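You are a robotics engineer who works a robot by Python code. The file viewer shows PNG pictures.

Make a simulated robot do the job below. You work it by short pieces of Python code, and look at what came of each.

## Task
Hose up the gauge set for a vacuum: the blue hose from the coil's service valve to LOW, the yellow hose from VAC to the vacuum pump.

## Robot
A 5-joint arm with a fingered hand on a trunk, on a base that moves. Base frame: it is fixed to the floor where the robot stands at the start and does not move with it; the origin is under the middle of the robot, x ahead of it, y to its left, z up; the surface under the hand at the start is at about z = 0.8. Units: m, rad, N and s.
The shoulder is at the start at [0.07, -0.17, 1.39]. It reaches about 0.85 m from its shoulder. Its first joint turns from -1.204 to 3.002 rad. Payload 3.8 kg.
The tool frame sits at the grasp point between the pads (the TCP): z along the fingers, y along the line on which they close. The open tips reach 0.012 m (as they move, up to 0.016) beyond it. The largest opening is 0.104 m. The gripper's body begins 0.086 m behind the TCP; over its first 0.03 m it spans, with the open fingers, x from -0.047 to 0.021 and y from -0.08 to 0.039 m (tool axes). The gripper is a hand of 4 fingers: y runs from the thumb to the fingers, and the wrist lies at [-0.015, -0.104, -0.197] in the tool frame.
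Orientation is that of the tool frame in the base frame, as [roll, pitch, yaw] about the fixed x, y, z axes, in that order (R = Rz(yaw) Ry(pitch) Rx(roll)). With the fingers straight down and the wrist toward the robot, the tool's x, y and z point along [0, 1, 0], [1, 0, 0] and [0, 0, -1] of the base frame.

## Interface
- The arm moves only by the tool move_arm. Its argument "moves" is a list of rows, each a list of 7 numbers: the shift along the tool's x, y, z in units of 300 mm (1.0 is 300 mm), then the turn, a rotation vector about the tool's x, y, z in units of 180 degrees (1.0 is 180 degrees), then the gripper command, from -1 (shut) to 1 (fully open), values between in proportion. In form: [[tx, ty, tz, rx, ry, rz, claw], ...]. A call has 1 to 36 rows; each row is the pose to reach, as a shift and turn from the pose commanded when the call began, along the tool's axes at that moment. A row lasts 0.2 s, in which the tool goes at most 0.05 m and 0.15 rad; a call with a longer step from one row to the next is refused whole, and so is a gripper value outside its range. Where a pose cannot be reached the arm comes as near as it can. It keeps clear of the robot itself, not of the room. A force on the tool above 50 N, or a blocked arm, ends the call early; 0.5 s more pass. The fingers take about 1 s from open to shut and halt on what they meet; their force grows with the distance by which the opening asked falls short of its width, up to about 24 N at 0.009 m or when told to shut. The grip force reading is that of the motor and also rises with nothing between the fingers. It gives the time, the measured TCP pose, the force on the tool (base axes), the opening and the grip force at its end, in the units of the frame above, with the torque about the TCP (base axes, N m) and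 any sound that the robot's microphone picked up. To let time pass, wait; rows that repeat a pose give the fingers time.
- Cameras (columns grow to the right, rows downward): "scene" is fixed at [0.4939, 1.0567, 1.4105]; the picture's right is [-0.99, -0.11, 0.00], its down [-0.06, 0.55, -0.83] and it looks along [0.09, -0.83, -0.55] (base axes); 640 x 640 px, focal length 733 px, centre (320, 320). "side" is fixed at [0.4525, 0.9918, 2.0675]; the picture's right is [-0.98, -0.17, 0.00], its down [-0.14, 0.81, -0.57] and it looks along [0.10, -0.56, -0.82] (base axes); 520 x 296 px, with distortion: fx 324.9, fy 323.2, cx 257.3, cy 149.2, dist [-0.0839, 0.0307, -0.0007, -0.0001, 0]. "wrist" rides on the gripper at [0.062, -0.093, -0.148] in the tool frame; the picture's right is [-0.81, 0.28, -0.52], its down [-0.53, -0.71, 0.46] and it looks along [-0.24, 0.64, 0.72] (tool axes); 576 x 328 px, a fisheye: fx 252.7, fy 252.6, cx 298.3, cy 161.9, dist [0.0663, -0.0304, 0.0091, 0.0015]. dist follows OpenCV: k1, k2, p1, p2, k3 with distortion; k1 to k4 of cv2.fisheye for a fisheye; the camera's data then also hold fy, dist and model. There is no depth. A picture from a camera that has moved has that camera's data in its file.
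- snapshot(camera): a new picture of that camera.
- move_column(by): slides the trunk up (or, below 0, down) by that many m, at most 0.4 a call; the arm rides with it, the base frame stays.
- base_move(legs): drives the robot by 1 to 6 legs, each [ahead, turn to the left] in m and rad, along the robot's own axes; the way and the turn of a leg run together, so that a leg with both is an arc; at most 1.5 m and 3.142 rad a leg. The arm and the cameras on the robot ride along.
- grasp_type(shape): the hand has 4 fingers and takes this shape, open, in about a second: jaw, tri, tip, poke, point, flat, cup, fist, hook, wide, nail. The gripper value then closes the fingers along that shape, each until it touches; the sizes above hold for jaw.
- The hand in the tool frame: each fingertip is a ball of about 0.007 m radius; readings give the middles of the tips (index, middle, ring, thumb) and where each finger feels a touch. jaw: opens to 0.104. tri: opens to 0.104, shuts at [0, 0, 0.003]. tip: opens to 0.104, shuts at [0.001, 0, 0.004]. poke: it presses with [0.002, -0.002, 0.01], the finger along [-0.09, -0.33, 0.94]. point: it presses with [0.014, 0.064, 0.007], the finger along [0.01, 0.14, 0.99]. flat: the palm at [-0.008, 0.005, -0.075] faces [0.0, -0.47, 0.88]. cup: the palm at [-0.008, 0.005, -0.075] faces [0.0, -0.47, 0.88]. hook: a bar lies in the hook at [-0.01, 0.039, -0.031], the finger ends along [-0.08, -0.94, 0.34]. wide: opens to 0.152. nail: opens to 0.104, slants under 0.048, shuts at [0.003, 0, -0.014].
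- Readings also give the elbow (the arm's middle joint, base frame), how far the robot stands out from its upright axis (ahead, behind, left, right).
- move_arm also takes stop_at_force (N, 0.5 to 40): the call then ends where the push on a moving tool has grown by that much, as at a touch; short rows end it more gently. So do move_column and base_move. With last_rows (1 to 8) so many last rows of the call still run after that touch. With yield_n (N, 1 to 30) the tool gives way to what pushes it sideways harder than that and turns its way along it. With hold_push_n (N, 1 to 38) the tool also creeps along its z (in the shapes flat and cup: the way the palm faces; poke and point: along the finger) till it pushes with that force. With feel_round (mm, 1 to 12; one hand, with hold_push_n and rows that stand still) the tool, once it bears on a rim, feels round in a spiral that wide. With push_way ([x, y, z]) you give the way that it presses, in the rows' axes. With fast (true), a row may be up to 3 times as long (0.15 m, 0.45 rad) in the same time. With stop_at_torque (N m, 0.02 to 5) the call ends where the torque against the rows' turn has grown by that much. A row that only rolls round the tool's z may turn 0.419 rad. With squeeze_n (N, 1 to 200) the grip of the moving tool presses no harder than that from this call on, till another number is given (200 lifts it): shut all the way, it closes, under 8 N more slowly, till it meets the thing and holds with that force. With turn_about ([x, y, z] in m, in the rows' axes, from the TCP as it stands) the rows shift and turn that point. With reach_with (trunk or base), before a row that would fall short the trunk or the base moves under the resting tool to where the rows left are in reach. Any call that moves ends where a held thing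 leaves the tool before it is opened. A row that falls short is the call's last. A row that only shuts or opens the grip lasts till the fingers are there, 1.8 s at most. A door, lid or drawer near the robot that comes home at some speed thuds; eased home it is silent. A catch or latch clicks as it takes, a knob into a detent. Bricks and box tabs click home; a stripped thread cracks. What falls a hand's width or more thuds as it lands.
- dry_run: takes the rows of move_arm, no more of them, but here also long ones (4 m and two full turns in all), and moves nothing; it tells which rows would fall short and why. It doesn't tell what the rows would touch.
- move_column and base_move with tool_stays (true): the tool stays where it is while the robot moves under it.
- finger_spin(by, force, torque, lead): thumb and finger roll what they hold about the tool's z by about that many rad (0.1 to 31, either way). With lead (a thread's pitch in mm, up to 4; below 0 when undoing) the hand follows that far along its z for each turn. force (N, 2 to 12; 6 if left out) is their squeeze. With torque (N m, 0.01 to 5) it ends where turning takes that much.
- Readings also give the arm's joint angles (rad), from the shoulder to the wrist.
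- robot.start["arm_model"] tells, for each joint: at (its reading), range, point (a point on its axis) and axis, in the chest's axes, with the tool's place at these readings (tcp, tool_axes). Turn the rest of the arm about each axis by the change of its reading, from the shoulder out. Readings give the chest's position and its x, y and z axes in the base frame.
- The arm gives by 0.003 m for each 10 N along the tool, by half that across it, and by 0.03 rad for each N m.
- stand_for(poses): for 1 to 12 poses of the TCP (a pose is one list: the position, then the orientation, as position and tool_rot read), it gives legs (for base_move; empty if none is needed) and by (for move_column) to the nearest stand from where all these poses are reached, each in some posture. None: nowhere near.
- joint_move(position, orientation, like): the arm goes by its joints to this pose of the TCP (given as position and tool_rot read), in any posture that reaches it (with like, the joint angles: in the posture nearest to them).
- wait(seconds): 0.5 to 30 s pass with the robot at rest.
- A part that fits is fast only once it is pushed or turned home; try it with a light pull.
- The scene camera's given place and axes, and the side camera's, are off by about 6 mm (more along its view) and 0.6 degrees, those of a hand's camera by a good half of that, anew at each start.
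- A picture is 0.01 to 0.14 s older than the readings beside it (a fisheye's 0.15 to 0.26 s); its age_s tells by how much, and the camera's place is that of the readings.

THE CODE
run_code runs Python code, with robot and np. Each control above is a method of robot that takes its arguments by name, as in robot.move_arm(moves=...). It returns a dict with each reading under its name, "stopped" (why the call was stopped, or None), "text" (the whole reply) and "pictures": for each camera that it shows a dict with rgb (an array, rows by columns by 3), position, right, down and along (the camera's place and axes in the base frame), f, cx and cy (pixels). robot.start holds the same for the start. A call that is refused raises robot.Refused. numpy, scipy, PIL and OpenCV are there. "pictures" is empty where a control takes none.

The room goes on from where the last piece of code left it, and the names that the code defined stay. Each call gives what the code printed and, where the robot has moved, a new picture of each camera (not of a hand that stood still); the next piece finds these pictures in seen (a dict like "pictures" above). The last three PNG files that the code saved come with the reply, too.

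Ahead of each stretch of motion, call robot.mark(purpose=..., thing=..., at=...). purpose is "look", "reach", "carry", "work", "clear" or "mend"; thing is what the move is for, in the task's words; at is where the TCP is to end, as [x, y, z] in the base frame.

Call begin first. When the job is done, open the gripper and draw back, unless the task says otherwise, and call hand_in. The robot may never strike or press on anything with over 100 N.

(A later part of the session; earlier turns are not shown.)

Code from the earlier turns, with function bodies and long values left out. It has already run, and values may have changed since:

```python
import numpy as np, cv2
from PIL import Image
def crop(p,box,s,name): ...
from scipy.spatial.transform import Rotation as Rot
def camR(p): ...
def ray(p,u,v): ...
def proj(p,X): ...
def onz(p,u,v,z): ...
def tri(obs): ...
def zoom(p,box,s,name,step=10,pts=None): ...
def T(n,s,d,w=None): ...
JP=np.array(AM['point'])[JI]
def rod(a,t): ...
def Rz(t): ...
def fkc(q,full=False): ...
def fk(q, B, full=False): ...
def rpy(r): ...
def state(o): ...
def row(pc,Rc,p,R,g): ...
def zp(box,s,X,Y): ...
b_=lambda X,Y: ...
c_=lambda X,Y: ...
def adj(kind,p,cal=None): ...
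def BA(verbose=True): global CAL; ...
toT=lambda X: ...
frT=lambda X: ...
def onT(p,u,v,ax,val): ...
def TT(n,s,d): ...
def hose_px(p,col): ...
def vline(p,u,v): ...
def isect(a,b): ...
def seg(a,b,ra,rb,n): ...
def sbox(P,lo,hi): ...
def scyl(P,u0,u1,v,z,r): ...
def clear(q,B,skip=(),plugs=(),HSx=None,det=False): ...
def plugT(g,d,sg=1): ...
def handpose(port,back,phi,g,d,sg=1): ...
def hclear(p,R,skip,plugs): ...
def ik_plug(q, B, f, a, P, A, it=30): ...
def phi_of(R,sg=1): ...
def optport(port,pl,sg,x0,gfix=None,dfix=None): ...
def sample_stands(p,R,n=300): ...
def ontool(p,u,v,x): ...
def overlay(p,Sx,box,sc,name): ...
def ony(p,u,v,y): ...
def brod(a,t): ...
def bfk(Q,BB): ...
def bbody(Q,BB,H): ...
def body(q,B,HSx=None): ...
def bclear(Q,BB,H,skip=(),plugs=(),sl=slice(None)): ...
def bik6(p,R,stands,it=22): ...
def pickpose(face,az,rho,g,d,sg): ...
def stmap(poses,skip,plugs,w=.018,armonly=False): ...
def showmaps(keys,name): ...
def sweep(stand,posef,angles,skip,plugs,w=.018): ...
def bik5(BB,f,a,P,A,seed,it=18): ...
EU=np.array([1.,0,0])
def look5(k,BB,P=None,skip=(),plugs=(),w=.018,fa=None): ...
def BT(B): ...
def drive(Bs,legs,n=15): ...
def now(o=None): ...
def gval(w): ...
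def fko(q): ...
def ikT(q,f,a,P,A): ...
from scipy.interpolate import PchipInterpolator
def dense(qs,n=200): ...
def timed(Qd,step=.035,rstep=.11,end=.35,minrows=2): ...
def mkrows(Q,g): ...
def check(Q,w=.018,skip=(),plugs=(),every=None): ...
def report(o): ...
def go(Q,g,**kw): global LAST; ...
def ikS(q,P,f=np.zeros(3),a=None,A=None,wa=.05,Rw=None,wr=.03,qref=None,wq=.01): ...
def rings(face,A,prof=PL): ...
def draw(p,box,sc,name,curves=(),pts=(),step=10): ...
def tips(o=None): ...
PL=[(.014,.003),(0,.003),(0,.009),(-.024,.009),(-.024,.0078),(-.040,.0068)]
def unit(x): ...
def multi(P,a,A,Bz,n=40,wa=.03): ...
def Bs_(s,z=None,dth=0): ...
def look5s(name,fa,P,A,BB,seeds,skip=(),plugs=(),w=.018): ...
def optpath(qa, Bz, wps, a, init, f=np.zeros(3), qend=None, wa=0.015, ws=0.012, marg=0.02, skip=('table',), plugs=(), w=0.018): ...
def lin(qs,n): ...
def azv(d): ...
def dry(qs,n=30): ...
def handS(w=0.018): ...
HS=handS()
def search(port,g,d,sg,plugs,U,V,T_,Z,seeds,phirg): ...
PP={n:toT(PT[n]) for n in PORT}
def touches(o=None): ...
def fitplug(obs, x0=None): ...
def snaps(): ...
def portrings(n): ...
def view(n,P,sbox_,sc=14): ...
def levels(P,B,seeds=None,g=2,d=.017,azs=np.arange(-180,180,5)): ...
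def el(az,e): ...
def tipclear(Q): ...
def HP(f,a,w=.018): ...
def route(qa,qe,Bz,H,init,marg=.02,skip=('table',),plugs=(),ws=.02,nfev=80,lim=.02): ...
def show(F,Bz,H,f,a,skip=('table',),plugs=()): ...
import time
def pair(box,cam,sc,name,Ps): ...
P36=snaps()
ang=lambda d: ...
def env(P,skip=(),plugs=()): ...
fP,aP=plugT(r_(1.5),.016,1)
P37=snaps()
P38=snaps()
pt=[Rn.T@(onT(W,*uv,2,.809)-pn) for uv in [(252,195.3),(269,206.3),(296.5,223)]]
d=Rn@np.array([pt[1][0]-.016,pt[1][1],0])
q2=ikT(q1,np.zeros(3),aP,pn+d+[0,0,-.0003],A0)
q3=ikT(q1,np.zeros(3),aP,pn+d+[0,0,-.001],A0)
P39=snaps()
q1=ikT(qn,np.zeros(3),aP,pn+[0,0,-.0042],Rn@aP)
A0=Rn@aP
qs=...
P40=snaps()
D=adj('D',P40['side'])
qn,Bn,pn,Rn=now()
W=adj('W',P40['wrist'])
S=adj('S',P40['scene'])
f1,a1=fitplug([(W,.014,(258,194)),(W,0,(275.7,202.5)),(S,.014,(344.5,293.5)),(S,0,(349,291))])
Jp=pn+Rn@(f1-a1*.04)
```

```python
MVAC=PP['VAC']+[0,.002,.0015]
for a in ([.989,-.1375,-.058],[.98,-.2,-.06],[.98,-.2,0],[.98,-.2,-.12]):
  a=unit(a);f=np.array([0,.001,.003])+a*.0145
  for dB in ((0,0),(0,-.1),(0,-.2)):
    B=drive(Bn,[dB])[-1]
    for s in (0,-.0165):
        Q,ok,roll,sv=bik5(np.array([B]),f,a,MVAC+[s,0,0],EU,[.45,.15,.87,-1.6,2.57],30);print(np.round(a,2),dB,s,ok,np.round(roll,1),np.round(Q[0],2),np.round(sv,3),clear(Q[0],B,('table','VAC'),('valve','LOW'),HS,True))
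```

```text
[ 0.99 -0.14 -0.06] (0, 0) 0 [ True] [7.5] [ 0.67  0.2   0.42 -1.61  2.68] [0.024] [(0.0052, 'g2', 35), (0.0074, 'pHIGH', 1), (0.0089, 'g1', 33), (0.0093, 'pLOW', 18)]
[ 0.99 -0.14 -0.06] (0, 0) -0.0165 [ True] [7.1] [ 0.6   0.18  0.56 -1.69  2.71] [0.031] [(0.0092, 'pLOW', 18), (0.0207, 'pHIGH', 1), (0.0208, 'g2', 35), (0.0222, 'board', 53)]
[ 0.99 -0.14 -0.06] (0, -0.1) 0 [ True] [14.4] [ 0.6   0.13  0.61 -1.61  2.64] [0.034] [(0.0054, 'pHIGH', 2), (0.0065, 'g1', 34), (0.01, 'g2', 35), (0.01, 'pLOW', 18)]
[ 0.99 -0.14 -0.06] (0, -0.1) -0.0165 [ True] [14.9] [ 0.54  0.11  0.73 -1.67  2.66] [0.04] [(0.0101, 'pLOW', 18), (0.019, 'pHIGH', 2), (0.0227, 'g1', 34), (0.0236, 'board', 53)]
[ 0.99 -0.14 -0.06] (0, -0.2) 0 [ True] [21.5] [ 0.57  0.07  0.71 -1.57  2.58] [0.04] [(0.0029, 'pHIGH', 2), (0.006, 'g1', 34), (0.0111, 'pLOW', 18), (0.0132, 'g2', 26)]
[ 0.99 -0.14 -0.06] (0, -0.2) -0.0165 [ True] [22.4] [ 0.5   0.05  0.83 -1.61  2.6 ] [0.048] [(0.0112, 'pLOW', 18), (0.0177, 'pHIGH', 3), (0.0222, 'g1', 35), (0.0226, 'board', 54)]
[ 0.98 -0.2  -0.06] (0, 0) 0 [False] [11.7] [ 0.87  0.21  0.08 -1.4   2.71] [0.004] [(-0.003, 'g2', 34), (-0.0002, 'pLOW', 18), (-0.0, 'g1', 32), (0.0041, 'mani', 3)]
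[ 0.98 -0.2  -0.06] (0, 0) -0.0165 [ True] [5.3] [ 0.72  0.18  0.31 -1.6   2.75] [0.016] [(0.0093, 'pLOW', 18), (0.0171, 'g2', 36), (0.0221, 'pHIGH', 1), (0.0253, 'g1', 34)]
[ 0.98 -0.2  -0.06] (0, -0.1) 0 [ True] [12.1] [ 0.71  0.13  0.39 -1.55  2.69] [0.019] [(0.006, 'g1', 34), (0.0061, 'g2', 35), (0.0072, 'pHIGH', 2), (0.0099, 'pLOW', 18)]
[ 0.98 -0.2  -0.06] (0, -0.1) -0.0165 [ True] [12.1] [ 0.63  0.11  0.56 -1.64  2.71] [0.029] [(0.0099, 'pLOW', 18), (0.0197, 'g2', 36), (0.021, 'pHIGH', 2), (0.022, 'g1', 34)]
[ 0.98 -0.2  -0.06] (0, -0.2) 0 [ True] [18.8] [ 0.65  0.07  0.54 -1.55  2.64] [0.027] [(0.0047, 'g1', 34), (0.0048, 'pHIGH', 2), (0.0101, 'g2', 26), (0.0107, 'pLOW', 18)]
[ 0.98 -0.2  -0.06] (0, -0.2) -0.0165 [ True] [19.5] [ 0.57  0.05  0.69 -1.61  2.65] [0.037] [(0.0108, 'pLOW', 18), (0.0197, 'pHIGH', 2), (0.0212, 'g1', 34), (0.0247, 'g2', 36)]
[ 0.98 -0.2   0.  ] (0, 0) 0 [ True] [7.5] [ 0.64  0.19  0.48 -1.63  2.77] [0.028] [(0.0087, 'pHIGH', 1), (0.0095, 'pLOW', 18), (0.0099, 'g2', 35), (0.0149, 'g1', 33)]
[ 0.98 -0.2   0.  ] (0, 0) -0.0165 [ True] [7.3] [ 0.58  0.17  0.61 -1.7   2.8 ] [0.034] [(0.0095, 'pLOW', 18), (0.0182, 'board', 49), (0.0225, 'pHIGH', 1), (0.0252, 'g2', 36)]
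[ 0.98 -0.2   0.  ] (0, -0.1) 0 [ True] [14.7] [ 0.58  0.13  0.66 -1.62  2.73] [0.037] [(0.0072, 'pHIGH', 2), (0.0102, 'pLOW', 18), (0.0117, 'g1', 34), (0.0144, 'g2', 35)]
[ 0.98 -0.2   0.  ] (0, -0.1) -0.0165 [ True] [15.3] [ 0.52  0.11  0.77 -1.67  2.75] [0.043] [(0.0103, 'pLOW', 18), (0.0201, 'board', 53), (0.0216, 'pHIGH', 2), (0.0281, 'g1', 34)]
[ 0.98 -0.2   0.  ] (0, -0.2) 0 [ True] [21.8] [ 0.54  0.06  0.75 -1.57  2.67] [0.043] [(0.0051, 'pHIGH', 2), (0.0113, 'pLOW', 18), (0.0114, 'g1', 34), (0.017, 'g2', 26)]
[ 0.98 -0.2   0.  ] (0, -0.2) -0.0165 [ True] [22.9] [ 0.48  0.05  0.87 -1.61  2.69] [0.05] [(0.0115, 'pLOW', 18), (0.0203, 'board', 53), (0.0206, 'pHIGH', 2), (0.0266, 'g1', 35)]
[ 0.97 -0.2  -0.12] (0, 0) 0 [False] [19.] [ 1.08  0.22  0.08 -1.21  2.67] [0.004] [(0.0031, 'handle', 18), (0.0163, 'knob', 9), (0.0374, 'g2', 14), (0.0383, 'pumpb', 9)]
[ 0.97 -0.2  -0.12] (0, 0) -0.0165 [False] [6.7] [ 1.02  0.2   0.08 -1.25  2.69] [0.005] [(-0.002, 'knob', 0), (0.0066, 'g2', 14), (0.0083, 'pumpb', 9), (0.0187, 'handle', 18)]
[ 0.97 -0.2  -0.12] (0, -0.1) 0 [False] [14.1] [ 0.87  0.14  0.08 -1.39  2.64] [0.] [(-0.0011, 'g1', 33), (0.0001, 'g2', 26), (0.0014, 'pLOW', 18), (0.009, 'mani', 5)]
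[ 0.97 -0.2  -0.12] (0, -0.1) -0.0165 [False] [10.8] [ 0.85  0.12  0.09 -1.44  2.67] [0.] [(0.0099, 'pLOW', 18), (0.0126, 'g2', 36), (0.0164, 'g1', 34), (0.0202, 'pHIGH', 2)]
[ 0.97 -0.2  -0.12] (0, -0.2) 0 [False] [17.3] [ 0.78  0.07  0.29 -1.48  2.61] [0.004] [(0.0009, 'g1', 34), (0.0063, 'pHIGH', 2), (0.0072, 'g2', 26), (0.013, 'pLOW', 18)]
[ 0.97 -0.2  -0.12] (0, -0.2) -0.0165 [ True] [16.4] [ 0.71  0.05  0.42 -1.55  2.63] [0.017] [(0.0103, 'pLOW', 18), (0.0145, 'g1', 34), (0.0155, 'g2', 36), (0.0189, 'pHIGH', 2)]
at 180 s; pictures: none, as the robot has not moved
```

```python
from scipy.optimize import minimize
NS=24;LH=.465;l_=LH/NS;EI=.005;WG=.45
def obst(P,extra=None):
    E=env(P,(),('valve','LOW'));keep=['table','board','foot','gus','coil','cplate','vbody','mani','g1','g2','pumpb','knob','handle','pHIGH','pLOW','pvalve']
    E={k:E[k] for k in keep}
    if extra:
        for k,Sx in extra.items(): E[k]=(np.linalg.norm(P[:,None]-Sx[None,:,:3],axis=2)-Sx[None,:,3]).min(1)
    return E
def rod(X0,A,dA,Bp=None,extra=None,wend=.3,it=300):
    # clamp at A with hose leaving along dA; other end pinned at Bp or free
    def nodes(x): return np.vstack([A,x.reshape(-1,3)]+([Bp] if Bp is not None else []))
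    def f(x):
        X=nodes(x);Y=np.vstack([A-dA*l_,X]);g=np.zeros_like(Y)
        c=np.diff(Y,2,axis=0);k=EI/l_**3;e=.5*k*(c**2).sum();g[:-2]+=k*c;g[1:-1]-=2*k*c;g[2:]+=k*c
        g=g[1:];d=np.diff(X,axis=0);n=np.linalg.norm(d,axis=1);ks=4e3;e+=.5*ks*((n-l_)**2).sum();t=ks*((n-l_)/n)[:,None]*d;g[1:]+=t;g[:-1]-=t
        e+=WG*l_*X[:,2].sum();g[:,2]+=WG*l_
        if Bp is None:e+=wend*X[-1,2];g[-1,2]+=wend
        w=np.array([0,1/3,2/3]);M=(X[:-1,None]*(1-w)[None,:,None]+X[1:,None]*w[None,:,None]).reshape(-1,3);h=1e-5
        E=obst(np.vstack([M,M+[h,0,0],M+[0,h,0],M+[0,0,h]]),extra);F={}
        for nme,dd in E.items():
            dd=dd.reshape(4,-1);pen=np.maximum(.005-dd[0],0);pen[:3]=0
            if Bp is not None:pen[-2:]=0
            if pen.any():
                kc=600;e+=.5*kc*(pen**2).sum();G=-(kc*pen)[:,None]*((dd[1:]-dd[0])/h).T;F[nme]=G.sum(0);G=G.reshape(-1,3,3)
                g[:-1]+=(G*(1-w)[None,:,None]).sum(1);g[1:]+=(G*w[None,:,None]).sum(1)
        f.F=F;f.M=EI*np.cross(dA,unit(X[1]-X[0]))/l_
        return e*1e3,(g[1:-1] if Bp is not None else g[1:]).ravel()*1e3
    x0=(X0[1:-1] if Bp is not None else X0[1:]).ravel()
    s=minimize(f,x0,jac=True,method='L-BFGS-B',options=dict(maxiter=it,maxcor=30));f(s.x)
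    return nodes(s.x),f.F,f.M
def resamp(pts,n=NS+1):
    pts=np.array(pts,float);d=np.r_[0,np.cumsum(np.linalg.norm(np.diff(pts,axis=0),axis=1))];return PchipInterpolator(d,pts)(np.linspace(0,d[-1],n))
def plot(curves,name='a.png'):
    im=np.full((900,1500,3),255,np.uint8);sc=1300
    V=[lambda P:np.c_[(P[:,0]-.14)*sc,(.85-P[:,1])*sc*.9],lambda P:np.c_[700+(P[:,0]-.14)*sc,(1.4-P[:,2])*sc]]
    gu,gv=np.meshgrid(np.arange(.14,.66,.003),np.arange(.09,.85,.003))
    for z,col in ((.87,(120,120,120)),(.97,(200,200,200))):
        P=np.c_[gu.ravel(),gv.ravel(),np.full(gu.size,z)];d=np.min(list(obst(P).values()),0)
        for p in V[0](P[d<.0015]):cv2.circle(im,tuple(int(x) for x in p),2,col,-1)
    gu,gz=np.meshgrid(np.arange(.14,.66,.003),np.arange(.79,1.1,.003))
    for v,col in ((.575,(200,200,200)),(.69,(120,120,120))):
        P=np.c_[gu.ravel(),np.full(gu.size,v),gz.ravel()];d=np.min(list(obst(P).values()),0)
        for p in V[1](P[d<.0015]):cv2.circle(im,tuple(int(x) for x in p),2,col,-1)
    for X,col in curves:
        for v in V:cv2.polylines(im,[np.round(v(X)).astype(np.int32)],False,col,3)
    Image.fromarray(im).save(name)
t0=time.time()
JV=np.array([.441,.546,.871]);JP=None if False else JP
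JPU=np.array([.433,.691,.871]);JL=np.array([.441,.591,.871]);JS=np.array([.441,.325,.871])
XB,F,M=rod(resamp([JS,[.35,.335,.86],[.28,.42,.85],[.33,.52,.86],[.41,.565,.87],JL]),JS,-EU,JL,it=1000);print({k:np.round(v,2) for k,v in F.items()},np.round(M,3),time.time()-t0)
BLUE=np.c_[resamp(XB,70),np.full(70,.005)]
XY,F,M=rod(resamp([JV,[.37,.535,.89],[.35,.53,.97],[.39,.58,1.03],[.42,.66,.98],JPU]),JV,-EU,JPU,{'blue':BLUE},it=1000);print('Y',{k:np.round(v,2) for k,v in F.items()},np.round(M,3))
XX,F,M=rod(resamp([JPU,[.35,.71,.86],[.28,.68,.84],[.3,.6,.84],[.40,.59,.89],JV]),JPU,-EU,JV,{'blue':BLUE},it=1000);print('X',{k:np.round(v,2) for k,v in F.items()},np.round(M,3))
plot([(XB,(0,0,255)),(XY,(230,180,0)),(XX,(255,0,0))])
D=adj('D',P37['side']);draw(D,(250,160,330,250),10,'b.png',[frT(XB)])
```

```text
{'gus': array([-0.02,  0.61, -0.  ])} [ 0.    -0.019 -0.002] 1.4754140377044678
Y {'board': array([-0.51, -0.01,  0.3 ]), 'gus': array([-0.01,  0.01, -0.  ])} [-0.     0.041  0.021]
X {'board': array([-0.01, -0.  ,  0.01]), 'gus': array([-0.52, -1.84, -0.17]), 'blue': array([ 0.2 ,  0.07, -0.51])} [ 0.    -0.006 -0.046]
at 180 s; pictures: a.png, b.png
```

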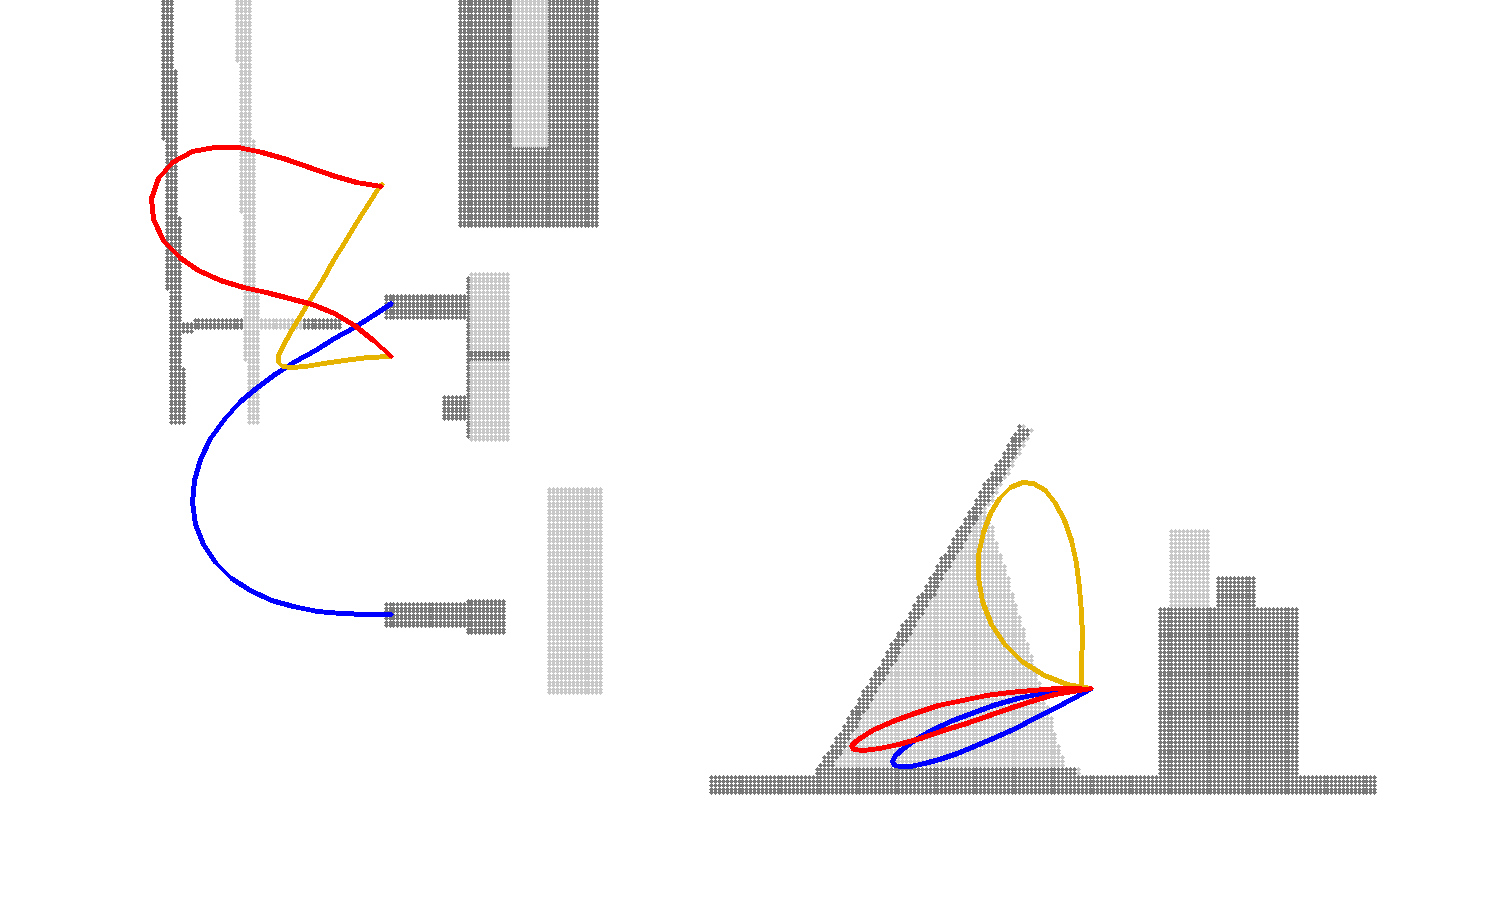

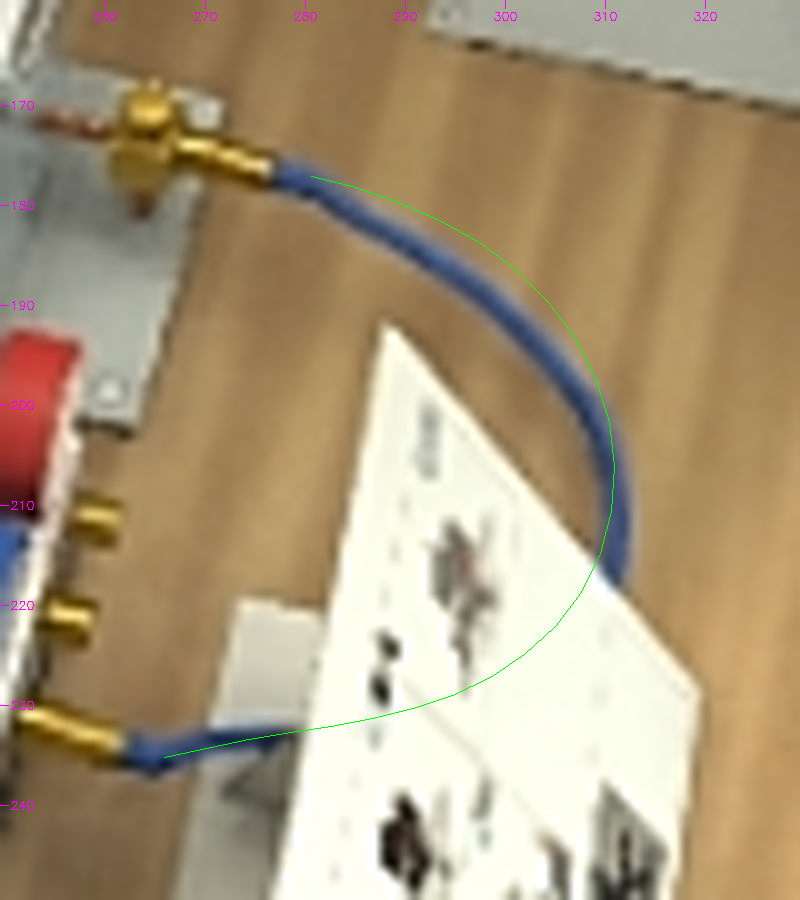

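```python
for a in ([.985,-.15,-.04],[.975,-.22,-.06]):
  a=unit(a);f=np.array([0,.001,.003])+a*.0145
  for B in (Bn+[0,0,-.03,0],drive(Bn,[(.03,-.08)])[-1],drive(Bn,[(.04,-.12)])[-1],drive(Bn,[(.05,-.18)])[-1]):
    for s in (.002,-.0165):
        Q,ok,roll,sv=bik5(np.array([B]),f,a,MVAC+[s,0,0],EU,[.45,.15,.87,-1.6,2.57],30);print(np.round(a,2),np.round(B,3),'col %.3f'%(B[0]-.06*np.cos(B[3])+.14*np.sin(B[3])),s,ok,np.round(roll,1),np.round(Q[0],2),np.round(sv,3),[c[:2] for c in clear(Q[0],B,('table','VAC'),('valve','LOW'),HS,True)[:3]])
```

```text
Traceback (most recent call last):
  File "code11", line 48, in clear
    Sx,p,R=body(q,B,HSx);E=env(Sx[:,:3],skip,plugs)
           ~~~~^^^^^^^^^
  File "code16", line 29, in body
    P,r=bbody(np.array([q]),np.array([B]),HS if HSx is None else HSx);p,R=fk(q,B);return np.c_[P[0],r],p,R
                                                                          ~~^^^^^
  File "code5", line 19, in fk
    Rb=Rz(B[3]);o=fkc(q,full)
  File "code5", line 8, in Rz
    def Rz(t): return rod([0,0,1],t)
                      ~~~^^^^^^^^^^^
TypeError: rod() missing 1 required positional argument: 'dA'
at 180 s; pictures: none, as the robot has not moved
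```

```python
hose=rod
def rod(ax,t): return Rot.from_rotvec(unit(np.array(ax,float))*t).as_matrix()
qn,Bn,pn,Rn=now();print(pn,fk(qn,Bn)[0],np.degrees(Rot.from_matrix(Rn@fk(qn,Bn)[1].T).magnitude()))
for a in ([.985,-.15,-.04],[.975,-.22,-.06]):
  a=unit(a);f=np.array([0,.001,.003])+a*.0145
  for B in (Bn+[0,0,-.03,0],drive(Bn,[(.03,-.08)])[-1],drive(Bn,[(.04,-.12)])[-1],drive(Bn,[(.05,-.18)])[-1]):
    for s in (.002,-.0165):
        Q,ok,roll,sv=bik5(np.array([B]),f,a,MVAC+[s,0,0],EU,[.45,.15,.87,-1.6,2.57],30);print(np.round(a,2),np.round(B,3),'col %.3f'%(B[0]-.06*np.cos(B[3])+.14*np.sin(B[3])),s,ok,np.round(roll,1),np.round(Q[0],2),np.round(sv,3),[c[:2] for c in clear(Q[0],B,('table','VAC'),('valve','LOW'),HS,True)[:3]])
```

```text
[0.5291 0.1992 0.8749] [0.5284 0.1991 0.8754] 0.17201270901251603
[ 0.99 -0.15 -0.04] [-0.     0.247  1.447  1.165] col 0.105 0.002 [ True] [6.1] [ 0.6   0.21  0.68 -1.81  2.7 ] [0.04] [(0.0044, 'g2'), (0.0069, 'pHIGH'), (0.0088, 'g1')]
[ 0.99 -0.15 -0.04] [-0.     0.247  1.447  1.165] col 0.105 -0.0165 [ True] [6.2] [ 0.54  0.18  0.79 -1.86  2.73] [0.045] [(0.0092, 'pLOW'), (0.0097, 'board'), (0.0213, 'pHIGH')]
[ 0.99 -0.15 -0.04] [0.013 0.275 1.477 1.085] col 0.108 0.002 [ True] [11.3] [ 0.48  0.15  0.81 -1.74  2.68] [0.047] [(0.0057, 'pHIGH'), (0.0073, 'g2'), (0.0076, 'g1')]
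[ 0.99 -0.15 -0.04] [0.013 0.275 1.477 1.085] col 0.108 -0.0165 [ True] [12.1] [ 0.42  0.13  0.91 -1.77  2.7 ] [0.052] [(0.0098, 'pLOW'), (0.0152, 'board'), (0.0202, 'pHIGH')]
[ 0.99 -0.15 -0.04] [0.018 0.283 1.477 1.045] col 0.109 0.002 [ True] [14.] [ 0.43  0.13  0.91 -1.74  2.66] [0.054] [(0.0048, 'pHIGH'), (0.0064, 'g1'), (0.0095, 'g2')]
[ 0.99 -0.15 -0.04] [0.018 0.283 1.477 1.045] col 0.109 -0.0165 [ True] [15.1] [ 0.37  0.11  1.01 -1.77  2.68] [0.058] [(0.0101, 'pLOW'), (0.0135, 'board'), (0.0196, 'pHIGH')]
[ 0.99 -0.15 -0.04] [0.023 0.291 1.477 0.985] col 0.107 0.002 [ True] [18.5] [ 0.37  0.09  1.02 -1.73  2.62] [0.062] [(0.003, 'pHIGH'), (0.0058, 'g1'), (0.0106, 'pLOW')]
[ 0.99 -0.15 -0.04] [0.023 0.291 1.477 0.985] col 0.107 -0.0165 [ True] [19.8] [ 0.32  0.07  1.11 -1.74  2.64] [0.066] [(0.0108, 'pLOW'), (0.0119, 'board'), (0.0189, 'pHIGH')]
[ 0.97 -0.22 -0.06] [-0.     0.247  1.447  1.165] col 0.105 0.002 [ True] [3.3] [ 0.73  0.21  0.4  -1.73  2.75] [0.023] [(-0.0013, 'g2'), (0.0068, 'g1'), (0.0082, 'pHIGH')]
[ 0.97 -0.22 -0.06] [-0.     0.247  1.447  1.165] col 0.105 -0.0165 [ True] [2.5] [ 0.66  0.18  0.54 -1.82  2.78] [0.03] [(0.0092, 'pLOW'), (0.0155, 'g2'), (0.0193, 'board')]
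[ 0.97 -0.22 -0.06] [0.013 0.275 1.477 1.085] col 0.108 0.002 [ True] [7.5] [ 0.6   0.15  0.58 -1.71  2.73] [0.032] [(0.0005, 'g2'), (0.0068, 'g1'), (0.0071, 'pHIGH')]
[ 0.97 -0.22 -0.06] [0.013 0.275 1.477 1.085] col 0.108 -0.0165 [ True] [7.7] [ 0.53  0.13  0.72 -1.77  2.75] [0.038] [(0.0095, 'pLOW'), (0.0168, 'g2'), (0.0222, 'pHIGH')]
[ 0.97 -0.22 -0.06] [0.018 0.283 1.477 1.045] col 0.109 0.002 [ True] [9.9] [ 0.53  0.13  0.73 -1.74  2.71] [0.041] [(0.0021, 'g2'), (0.0051, 'g1'), (0.0065, 'pHIGH')]
[ 0.97 -0.22 -0.06] [0.018 0.283 1.477 1.045] col 0.109 -0.0165 [ True] [10.6] [ 0.46  0.1   0.84 -1.79  2.73] [0.046] [(0.0098, 'pLOW'), (0.018, 'g2'), (0.0201, 'board')]
[ 0.97 -0.22 -0.06] [0.023 0.291 1.477 0.985] col 0.107 0.002 [ True] [14.3] [ 0.46  0.09  0.87 -1.75  2.68] [0.05] [(0.0028, 'g1'), (0.0053, 'pHIGH'), (0.0061, 'g2')]
[ 0.97 -0.22 -0.06] [0.023 0.291 1.477 0.985] col 0.107 -0.0165 [ True] [15.4] [ 0.4   0.07  0.98 -1.78  2.69] [0.055] [(0.0103, 'pLOW'), (0.0179, 'board'), (0.0207, 'g2')]
at 180 s; pictures: none, as the robot has not moved
```

```python
LAST=robot.base_move(legs=[[.04,-.12]]);report(LAST);qn,Bn,pn,Rn=now();print(Bn)
aB=unit([.985,-.15,-.04]);fB=np.array([0,.0015,.002])+aB*.0145;H=HP(fB,aB)
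qe=ikT(np.array([.4,.11,1.,-1.8,2.68]),fB,aB,MVAC+[-.0175,0,.02],el(1,0));print(qe)
init=lin([qn,[-.55,.65,1.9,-1.5,2.2],[-.3,.5,1.85,-1.8,2.3],[-.05,.36,1.6,-1.9,2.4],[.15,.22,1.35,-1.92,2.5],qe],13)[1:-1]
F5=route(qn,qe,Bn,H,init,plugs=('valve','LOW'),marg=.024,nfev=40);show(F5,Bn,H,fB,aB,plugs=('valve','LOW'))
```

```text
stopped: None | TCP_T [0.5381 0.1724 0.8739] F_T [ 0.7218 -0.2429 -1.2   ] M_T [-0.0084 -0.0207  0.04  ] w 0.0148 gf 24.1
fingertips: [[0.0081, 0.0141, 0.0029], [-0.0078, 0.0151, 0.0032], [-0.0247, -0.0045, -0.066], [-0.0016, -0.0118, 0.0026]]
touch: [[0.0086, 0.0092, 0.0028], [-0.007, 0.0112, 0.003], -, [-0.0001, -0.0072, 0.0014]]
joint angles: [-0.721, 0.749, 0.0, 1.627, 0.0, -1.012, 2.176]
[0.0188 0.2839 1.478  1.046 ]
[ 0.3366  0.1094  1.1419 -1.8565  2.6633]
   [0.545 0.185 0.876] [-0.72  0.75  1.63 -1.01  2.18] a [0.45 0.88 0.16] z [ 0.01  0.12 -0.99] [(0.0613, 'coil', 49), (0.0871, 'cplate', 49)]
   [0.538 0.21  0.886] [-0.67  0.71  1.7  -1.17  2.22] a [0.53 0.83 0.17] z [ 0.04  0.13 -0.99] [(0.0391, 'coil', 49), (0.0798, 'cplate', 18)]
   [0.531 0.235 0.899] [-0.61  0.67  1.77 -1.32  2.26] a [0.61 0.77 0.19] z [ 0.06  0.14 -0.99] [(0.0247, 'coil', 49), (0.0638, 'vbody', 49)]
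   [0.526 0.26  0.914] [-0.55  0.63  1.83 -1.47  2.3 ] a [0.68 0.7  0.2 ] z [ 0.08  0.15 -0.99] [(0.0254, 'coil', 49), (0.0401, 'vbody', 18)]
   [0.523 0.287 0.929] [-0.47  0.59  1.87 -1.6   2.34] a [0.75 0.62 0.23] z [ 0.11  0.16 -0.98] [(0.0214, 'vbody', 18), (0.0215, 'coil', 5)]
   [0.525 0.317 0.942] [-0.37  0.55  1.88 -1.7   2.38] a [0.8  0.54 0.25] z [ 0.13  0.19 -0.97] [(0.0222, 'coil', 5), (0.0225, 'vbody', 52)]
   [0.526 0.346 0.946] [-0.27  0.49  1.84 -1.78  2.42] a [0.86 0.45 0.26] z [ 0.14  0.21 -0.97] [(0.0228, 'coil', 49), (0.0236, 'vbody', 52)]
   [0.521 0.371 0.939] [-0.17  0.43  1.77 -1.84  2.45] a [0.91 0.35 0.23] z [ 0.12  0.22 -0.97] [(0.0224, 'vbody', 9), (0.0275, 'coil', 49)]
   [0.507 0.394 0.926] [-0.08  0.36  1.68 -1.89  2.49] a [0.95 0.26 0.18] z [ 0.08  0.21 -0.97] [(0.027, 'vbody', 10), (0.0407, 'coil', 49)]
   [0.489 0.423 0.91 ] [ 0.01  0.28  1.56 -1.92  2.53] a [0.98 0.18 0.11] z [ 0.03  0.2  -0.98] [(0.0319, 'board', 53), (0.0402, 'g1', 23)]
   [0.471 0.459 0.9  ] [ 0.11  0.21  1.44 -1.94  2.57] a [0.99 0.12 0.04] z [-0.02  0.21 -0.98] [(0.0197, 'board', 43), (0.0208, 'mani', 49)]
   [0.462 0.51  0.902] [ 0.23  0.15  1.31 -1.93  2.61] a [1.   0.06 0.01] z [-0.04  0.24 -0.97] [(0.0197, 'pHIGH', 49), (0.0204, 'board', 43)]
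   [0.463 0.546 0.894] [ 0.34  0.11  1.14 -1.86  2.66] a [1.   0.02 0.  ] z [-0.04  0.27 -0.96] [(0.0114, 'pVAC', 49), (0.0201, 'pLOW', 18)]
min 0.011399718044379914
at 181 s; pictures: scene, wrist, side
```

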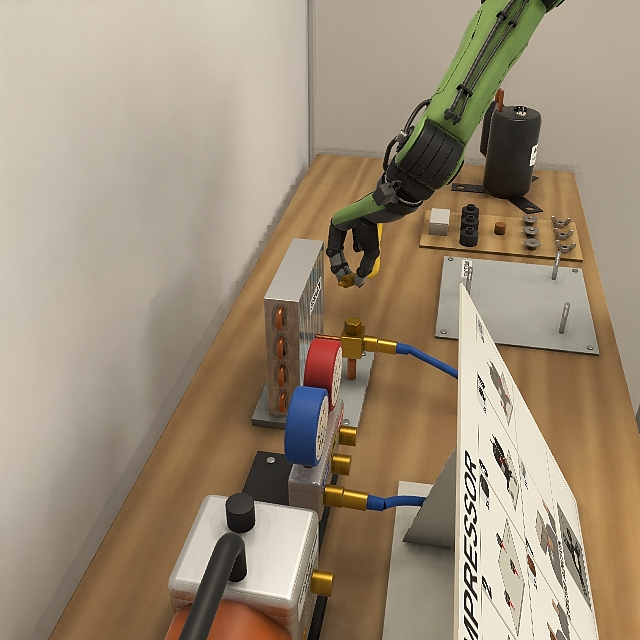

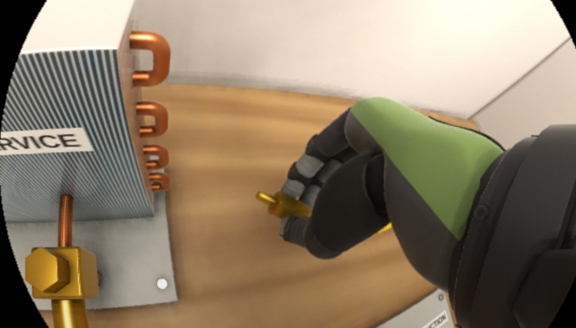

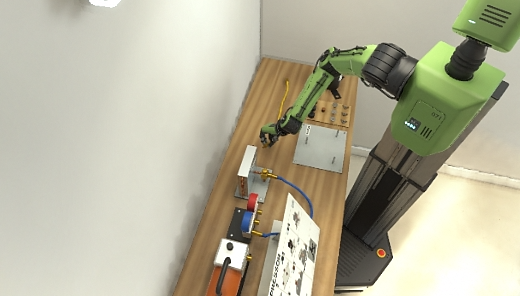

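```python
qs=[qn]
for P,az,e in (([.525,.21,.90],56,11),([.50,.26,.93],45,13),([.487,.32,.943],32,14),([.486,.375,.932],20,11)):
    qs.append(ikT(qs[-1],fB,aB,P,el(az,e)))
qs+= [F5[9],F5[10]]
show(np.array(qs),Bn,H,fB,aB,plugs=('valve','LOW'))
Q=timed(dense(qs),step=.02,rstep=.07,end=.3);print(len(Q))
go(Q,-1)
P41=snaps();qn,Bn,pn,Rn=now();W=adj('W',P41['wrist']);S=adj('S',P41['scene'])
c=rings(pn+Rn@fB,Rn@aB,PL[:4])+portrings('VAC')+portrings('HIGH')
draw(W,(160,170,330,320),7,'a.png',c,step=10);draw(S,(330,340,470,480),7,'b.png',c,step=5)
```

```text
[0.545 0.185 0.876] [-0.72  0.75  1.63 -1.01  2.18] a [0.45 0.88 0.16] z [ 0.01  0.12 -0.99] [(0.0613, 'coil', 49), (0.0871, 'cplate', 49)]
   [0.524 0.21  0.902] [-0.73  0.74  1.8  -1.21  2.3 ] a [0.55 0.81 0.19] z [ 0.05  0.15 -0.99] [(0.0469, 'coil', 49), (0.0875, 'vbody', 49)]
   [0.499 0.26  0.932] [-0.63  0.64  1.96 -1.51  2.37] a [0.69 0.69 0.23] z [ 0.08  0.18 -0.98] [(0.0481, 'vbody', 49), (0.0504, 'coil', 1)]
   [0.486 0.32  0.945] [-0.43  0.5   1.98 -1.74  2.42] a [0.82 0.51 0.24] z [ 0.1   0.23 -0.97] [(0.0304, 'vbody', 0), (0.0505, 'pvalve', 52)]
   [0.485 0.375 0.934] [-0.2   0.37  1.83 -1.88  2.47] a [0.92 0.34 0.19] z [ 0.07  0.23 -0.97] [(0.0291, 'vbody', 0), (0.0465, 'pvalve', 9)]
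   [0.489 0.423 0.91 ] [ 0.01  0.28  1.56 -1.92  2.53] a [0.98 0.18 0.11] z [ 0.03  0.2  -0.98] [(0.0319, 'board', 53), (0.0402, 'g1', 23)]
   [0.471 0.459 0.9  ] [ 0.11  0.21  1.44 -1.94  2.57] a [0.99 0.12 0.04] z [-0.02  0.21 -0.98] [(0.0197, 'board', 43), (0.0208, 'mani', 49)]
min 0.019717756367228917
20
stopped: None | TCP_T [0.4573 0.4573 0.9016] F_T [ 0.6061 -0.0516 -1.2   ] M_T [-0.1172 -0.0395  0.19  ] w 0.0148 gf 24.1
fingertips: [[0.008, 0.0143, 0.0039], [-0.0076, 0.0134, 0.0023], [-0.0247, -0.0045, -0.066], [0.0022, -0.0117, 0.0018]]
touch: [[0.0077, 0.0101, 0.0028], [-0.007, 0.0088, 0.003], -, [0.0028, -0.0078, 0.0021]]
joint angles: [0.112, 0.208, 0.0, 1.436, 0.0, -1.937, 2.569]
joints allow a turn about the tool's z of: [0.0, 0.0]
err mm [-0.0633 -1.434   1.816 ] rot deg [ 0.0948 -0.0773  0.0394]
at 187 s; pictures: scene, wrist, side, a.png, b.png
```

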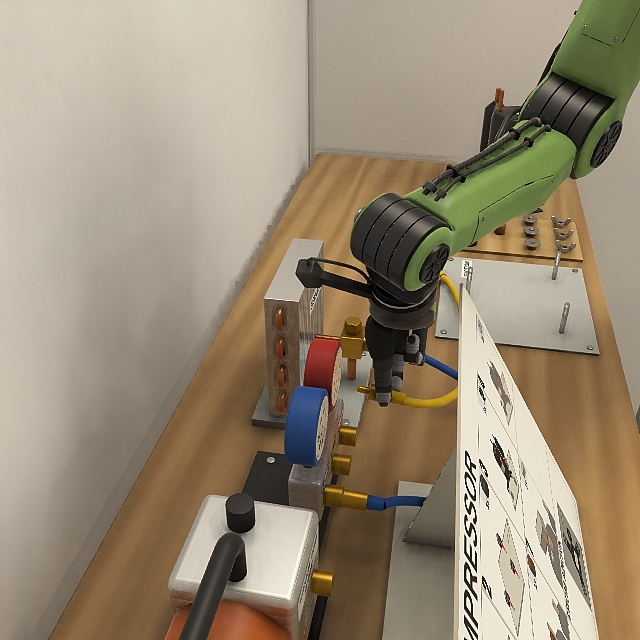

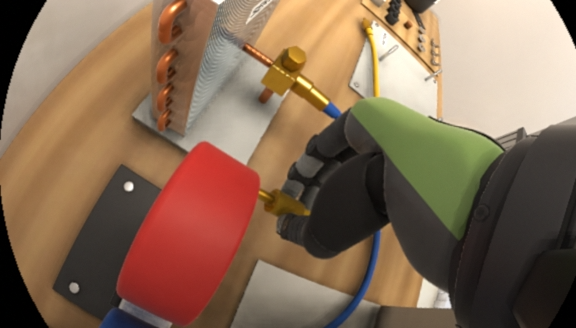

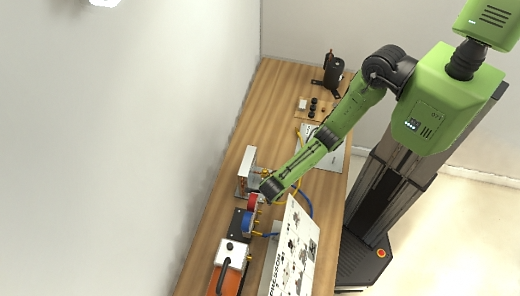

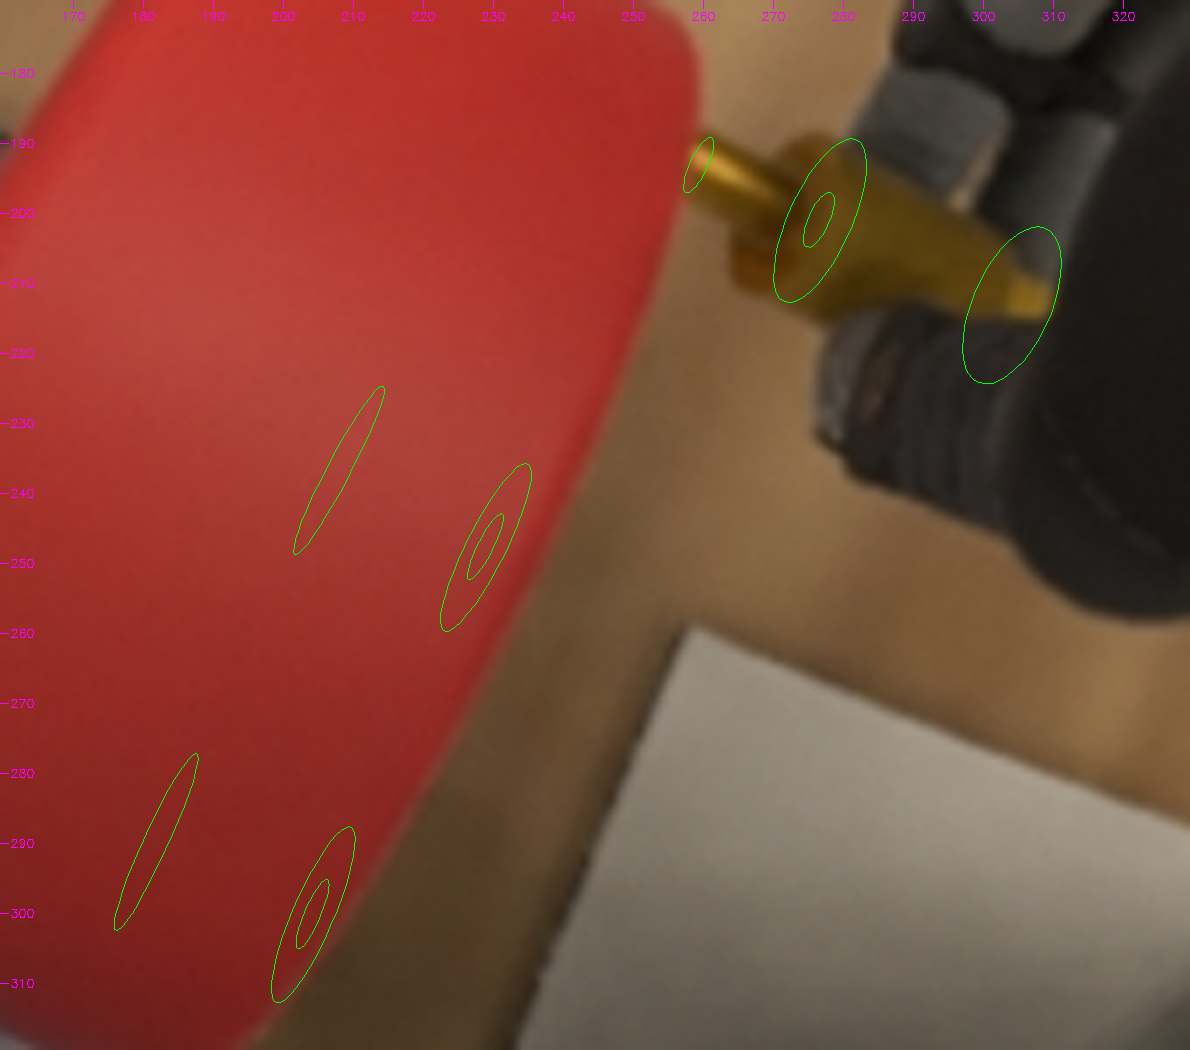

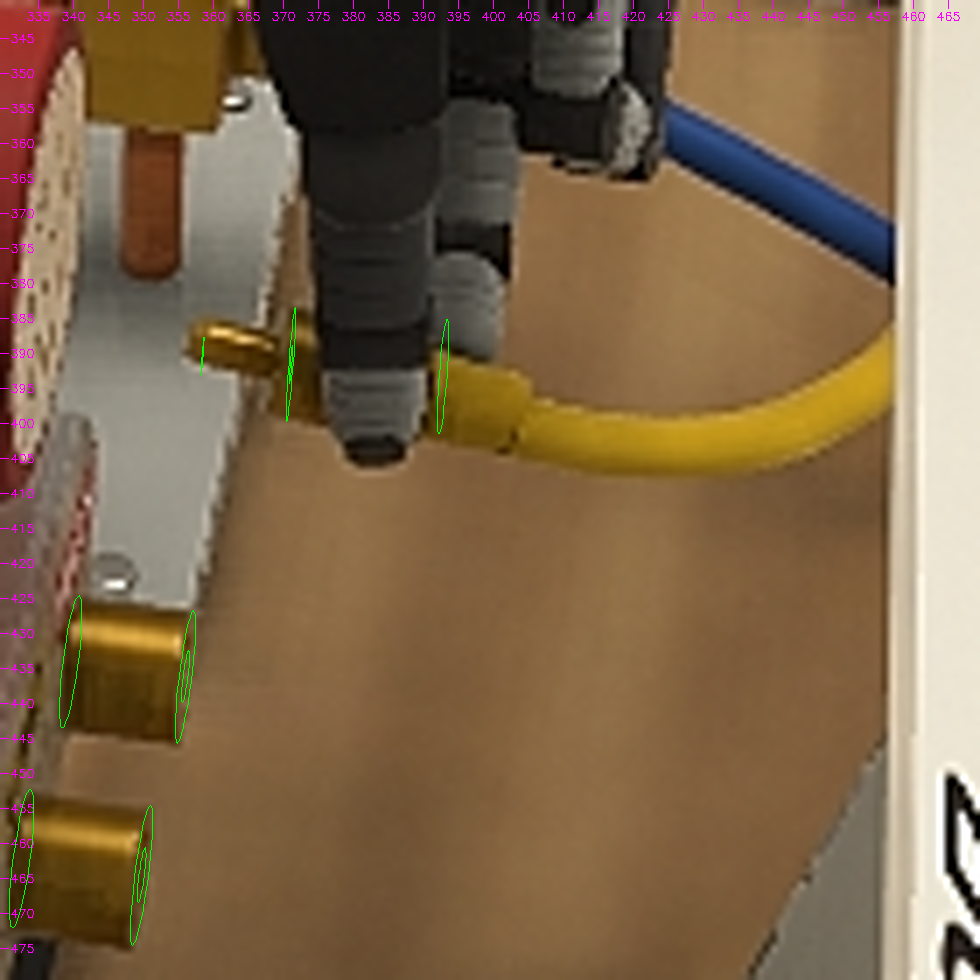

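```python
f1,a1=fitplug([(W,0,(271.7,200.3)),(W,.008,(262,194.7)),(W,-.024,(300,214.5)),(S,.014,(356.5,388)),(S,0,(369.3,391)),(S,-.04,(404.5,398.7))]);print(pn+Rn@f1,Rn@a1)
draw(W,(240,170,330,240),13,'a.png',rings(pn+Rn@f1,Rn@a1,PL),step=5);draw(S,(345,365,425,425),14,'b.png',rings(pn+Rn@f1,Rn@a1,PL),step=5)
for e in (0,2,4):
  for az in (0,3):
    for s in (.002,-.0165):
        Q,ok,roll,sv=bik5(np.array([Bn]),f1,a1,MVAC+[s,0,0],el(az,e),[.45,.15,.87,-1.6,2.57],30);print(e,az,s,ok,np.round(roll,1),np.round(Q[0],2),np.round(sv,3),clear(Q[0],Bn,('table','VAC'),('valve','LOW'),HS,True)[:3])
```

```text
f [ 0.0171 -0.0019  0.0011] a [ 0.9888 -0.0902 -0.119 ] res [ 1.  -0.2  1.5  0.1 -1.3  0.3 -0.7  1.1 -1.   0.4 -0.3 -0.8]
[0.4745 0.4591 0.9005] [0.9932 0.0418 0.1085]
0 0 0.002 [ True] [12.3] [ 0.46  0.13  0.85 -1.76  2.57] [0.049] [(0.002, 'g1', 34), (0.0043, 'g2', 35), (0.0045, 'pHIGH', 2)]
0 0 -0.0165 [ True] [13.3] [ 0.4   0.11  0.95 -1.79  2.58] [0.054] [(0.0111, 'pLOW', 18), (0.0163, 'board', 54), (0.0194, 'pHIGH', 2)]
0 3 0.002 [ True] [14.] [ 0.43  0.13  0.9  -1.75  2.51] [0.056] [(0.0008, 'g1', 34), (0.0027, 'pHIGH', 2), (0.006, 'g2', 35)]
0 3 -0.0165 [ True] [14.9] [ 0.37  0.11  1.   -1.78  2.53] [0.061] [(0.0121, 'pLOW', 18), (0.0147, 'board', 54), (0.0175, 'pHIGH', 2)]
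2 0 0.002 [ True] [14.5] [ 0.41  0.13  0.94 -1.75  2.58] [0.055] [(0.0037, 'pHIGH', 2), (0.0051, 'g1', 34), (0.0096, 'g2', 35)]
2 0 -0.0165 [ True] [15.7] [ 0.35  0.11  1.04 -1.77  2.6 ] [0.059] [(0.0113, 'pLOW', 18), (0.0122, 'board', 54), (0.0193, 'pHIGH', 2)]
2 3 0.002 [ True] [15.9] [ 0.38  0.13  0.99 -1.74  2.53] [0.062] [(0.0018, 'pHIGH', 2), (0.0041, 'g1', 34), (0.0108, 'mani', 6)]
2 3 -0.0165 [ True] [17.1] [ 0.33  0.11  1.08 -1.76  2.54] [0.066] [(0.0111, 'board', 54), (0.0123, 'pLOW', 18), (0.0172, 'pHIGH', 3)]
4 0 0.002 [ True] [16.8] [ 0.36  0.13  1.02 -1.73  2.59] [0.061] [(0.0029, 'pHIGH', 2), (0.0087, 'g1', 34), (0.0113, 'pLOW', 18)]
4 0 -0.0165 [ True] [18.2] [ 0.3   0.11  1.12 -1.74  2.6 ] [0.064] [(0.0091, 'board', 54), (0.0115, 'pLOW', 18), (0.0192, 'pHIGH', 3)]
4 3 0.002 [ True] [18.] [ 0.34  0.14  1.06 -1.72  2.54] [0.067] [(0.001, 'pHIGH', 2), (0.0077, 'g1', 34), (0.0116, 'mani', 6)]
4 3 -0.0165 [ True] [19.4] [ 0.28  0.11  1.15 -1.73  2.55] [0.07] [(0.0084, 'board', 54), (0.0125, 'pLOW', 18), (0.017, 'pHIGH', 3)]
at 187 s; pictures: a.png, b.png
```

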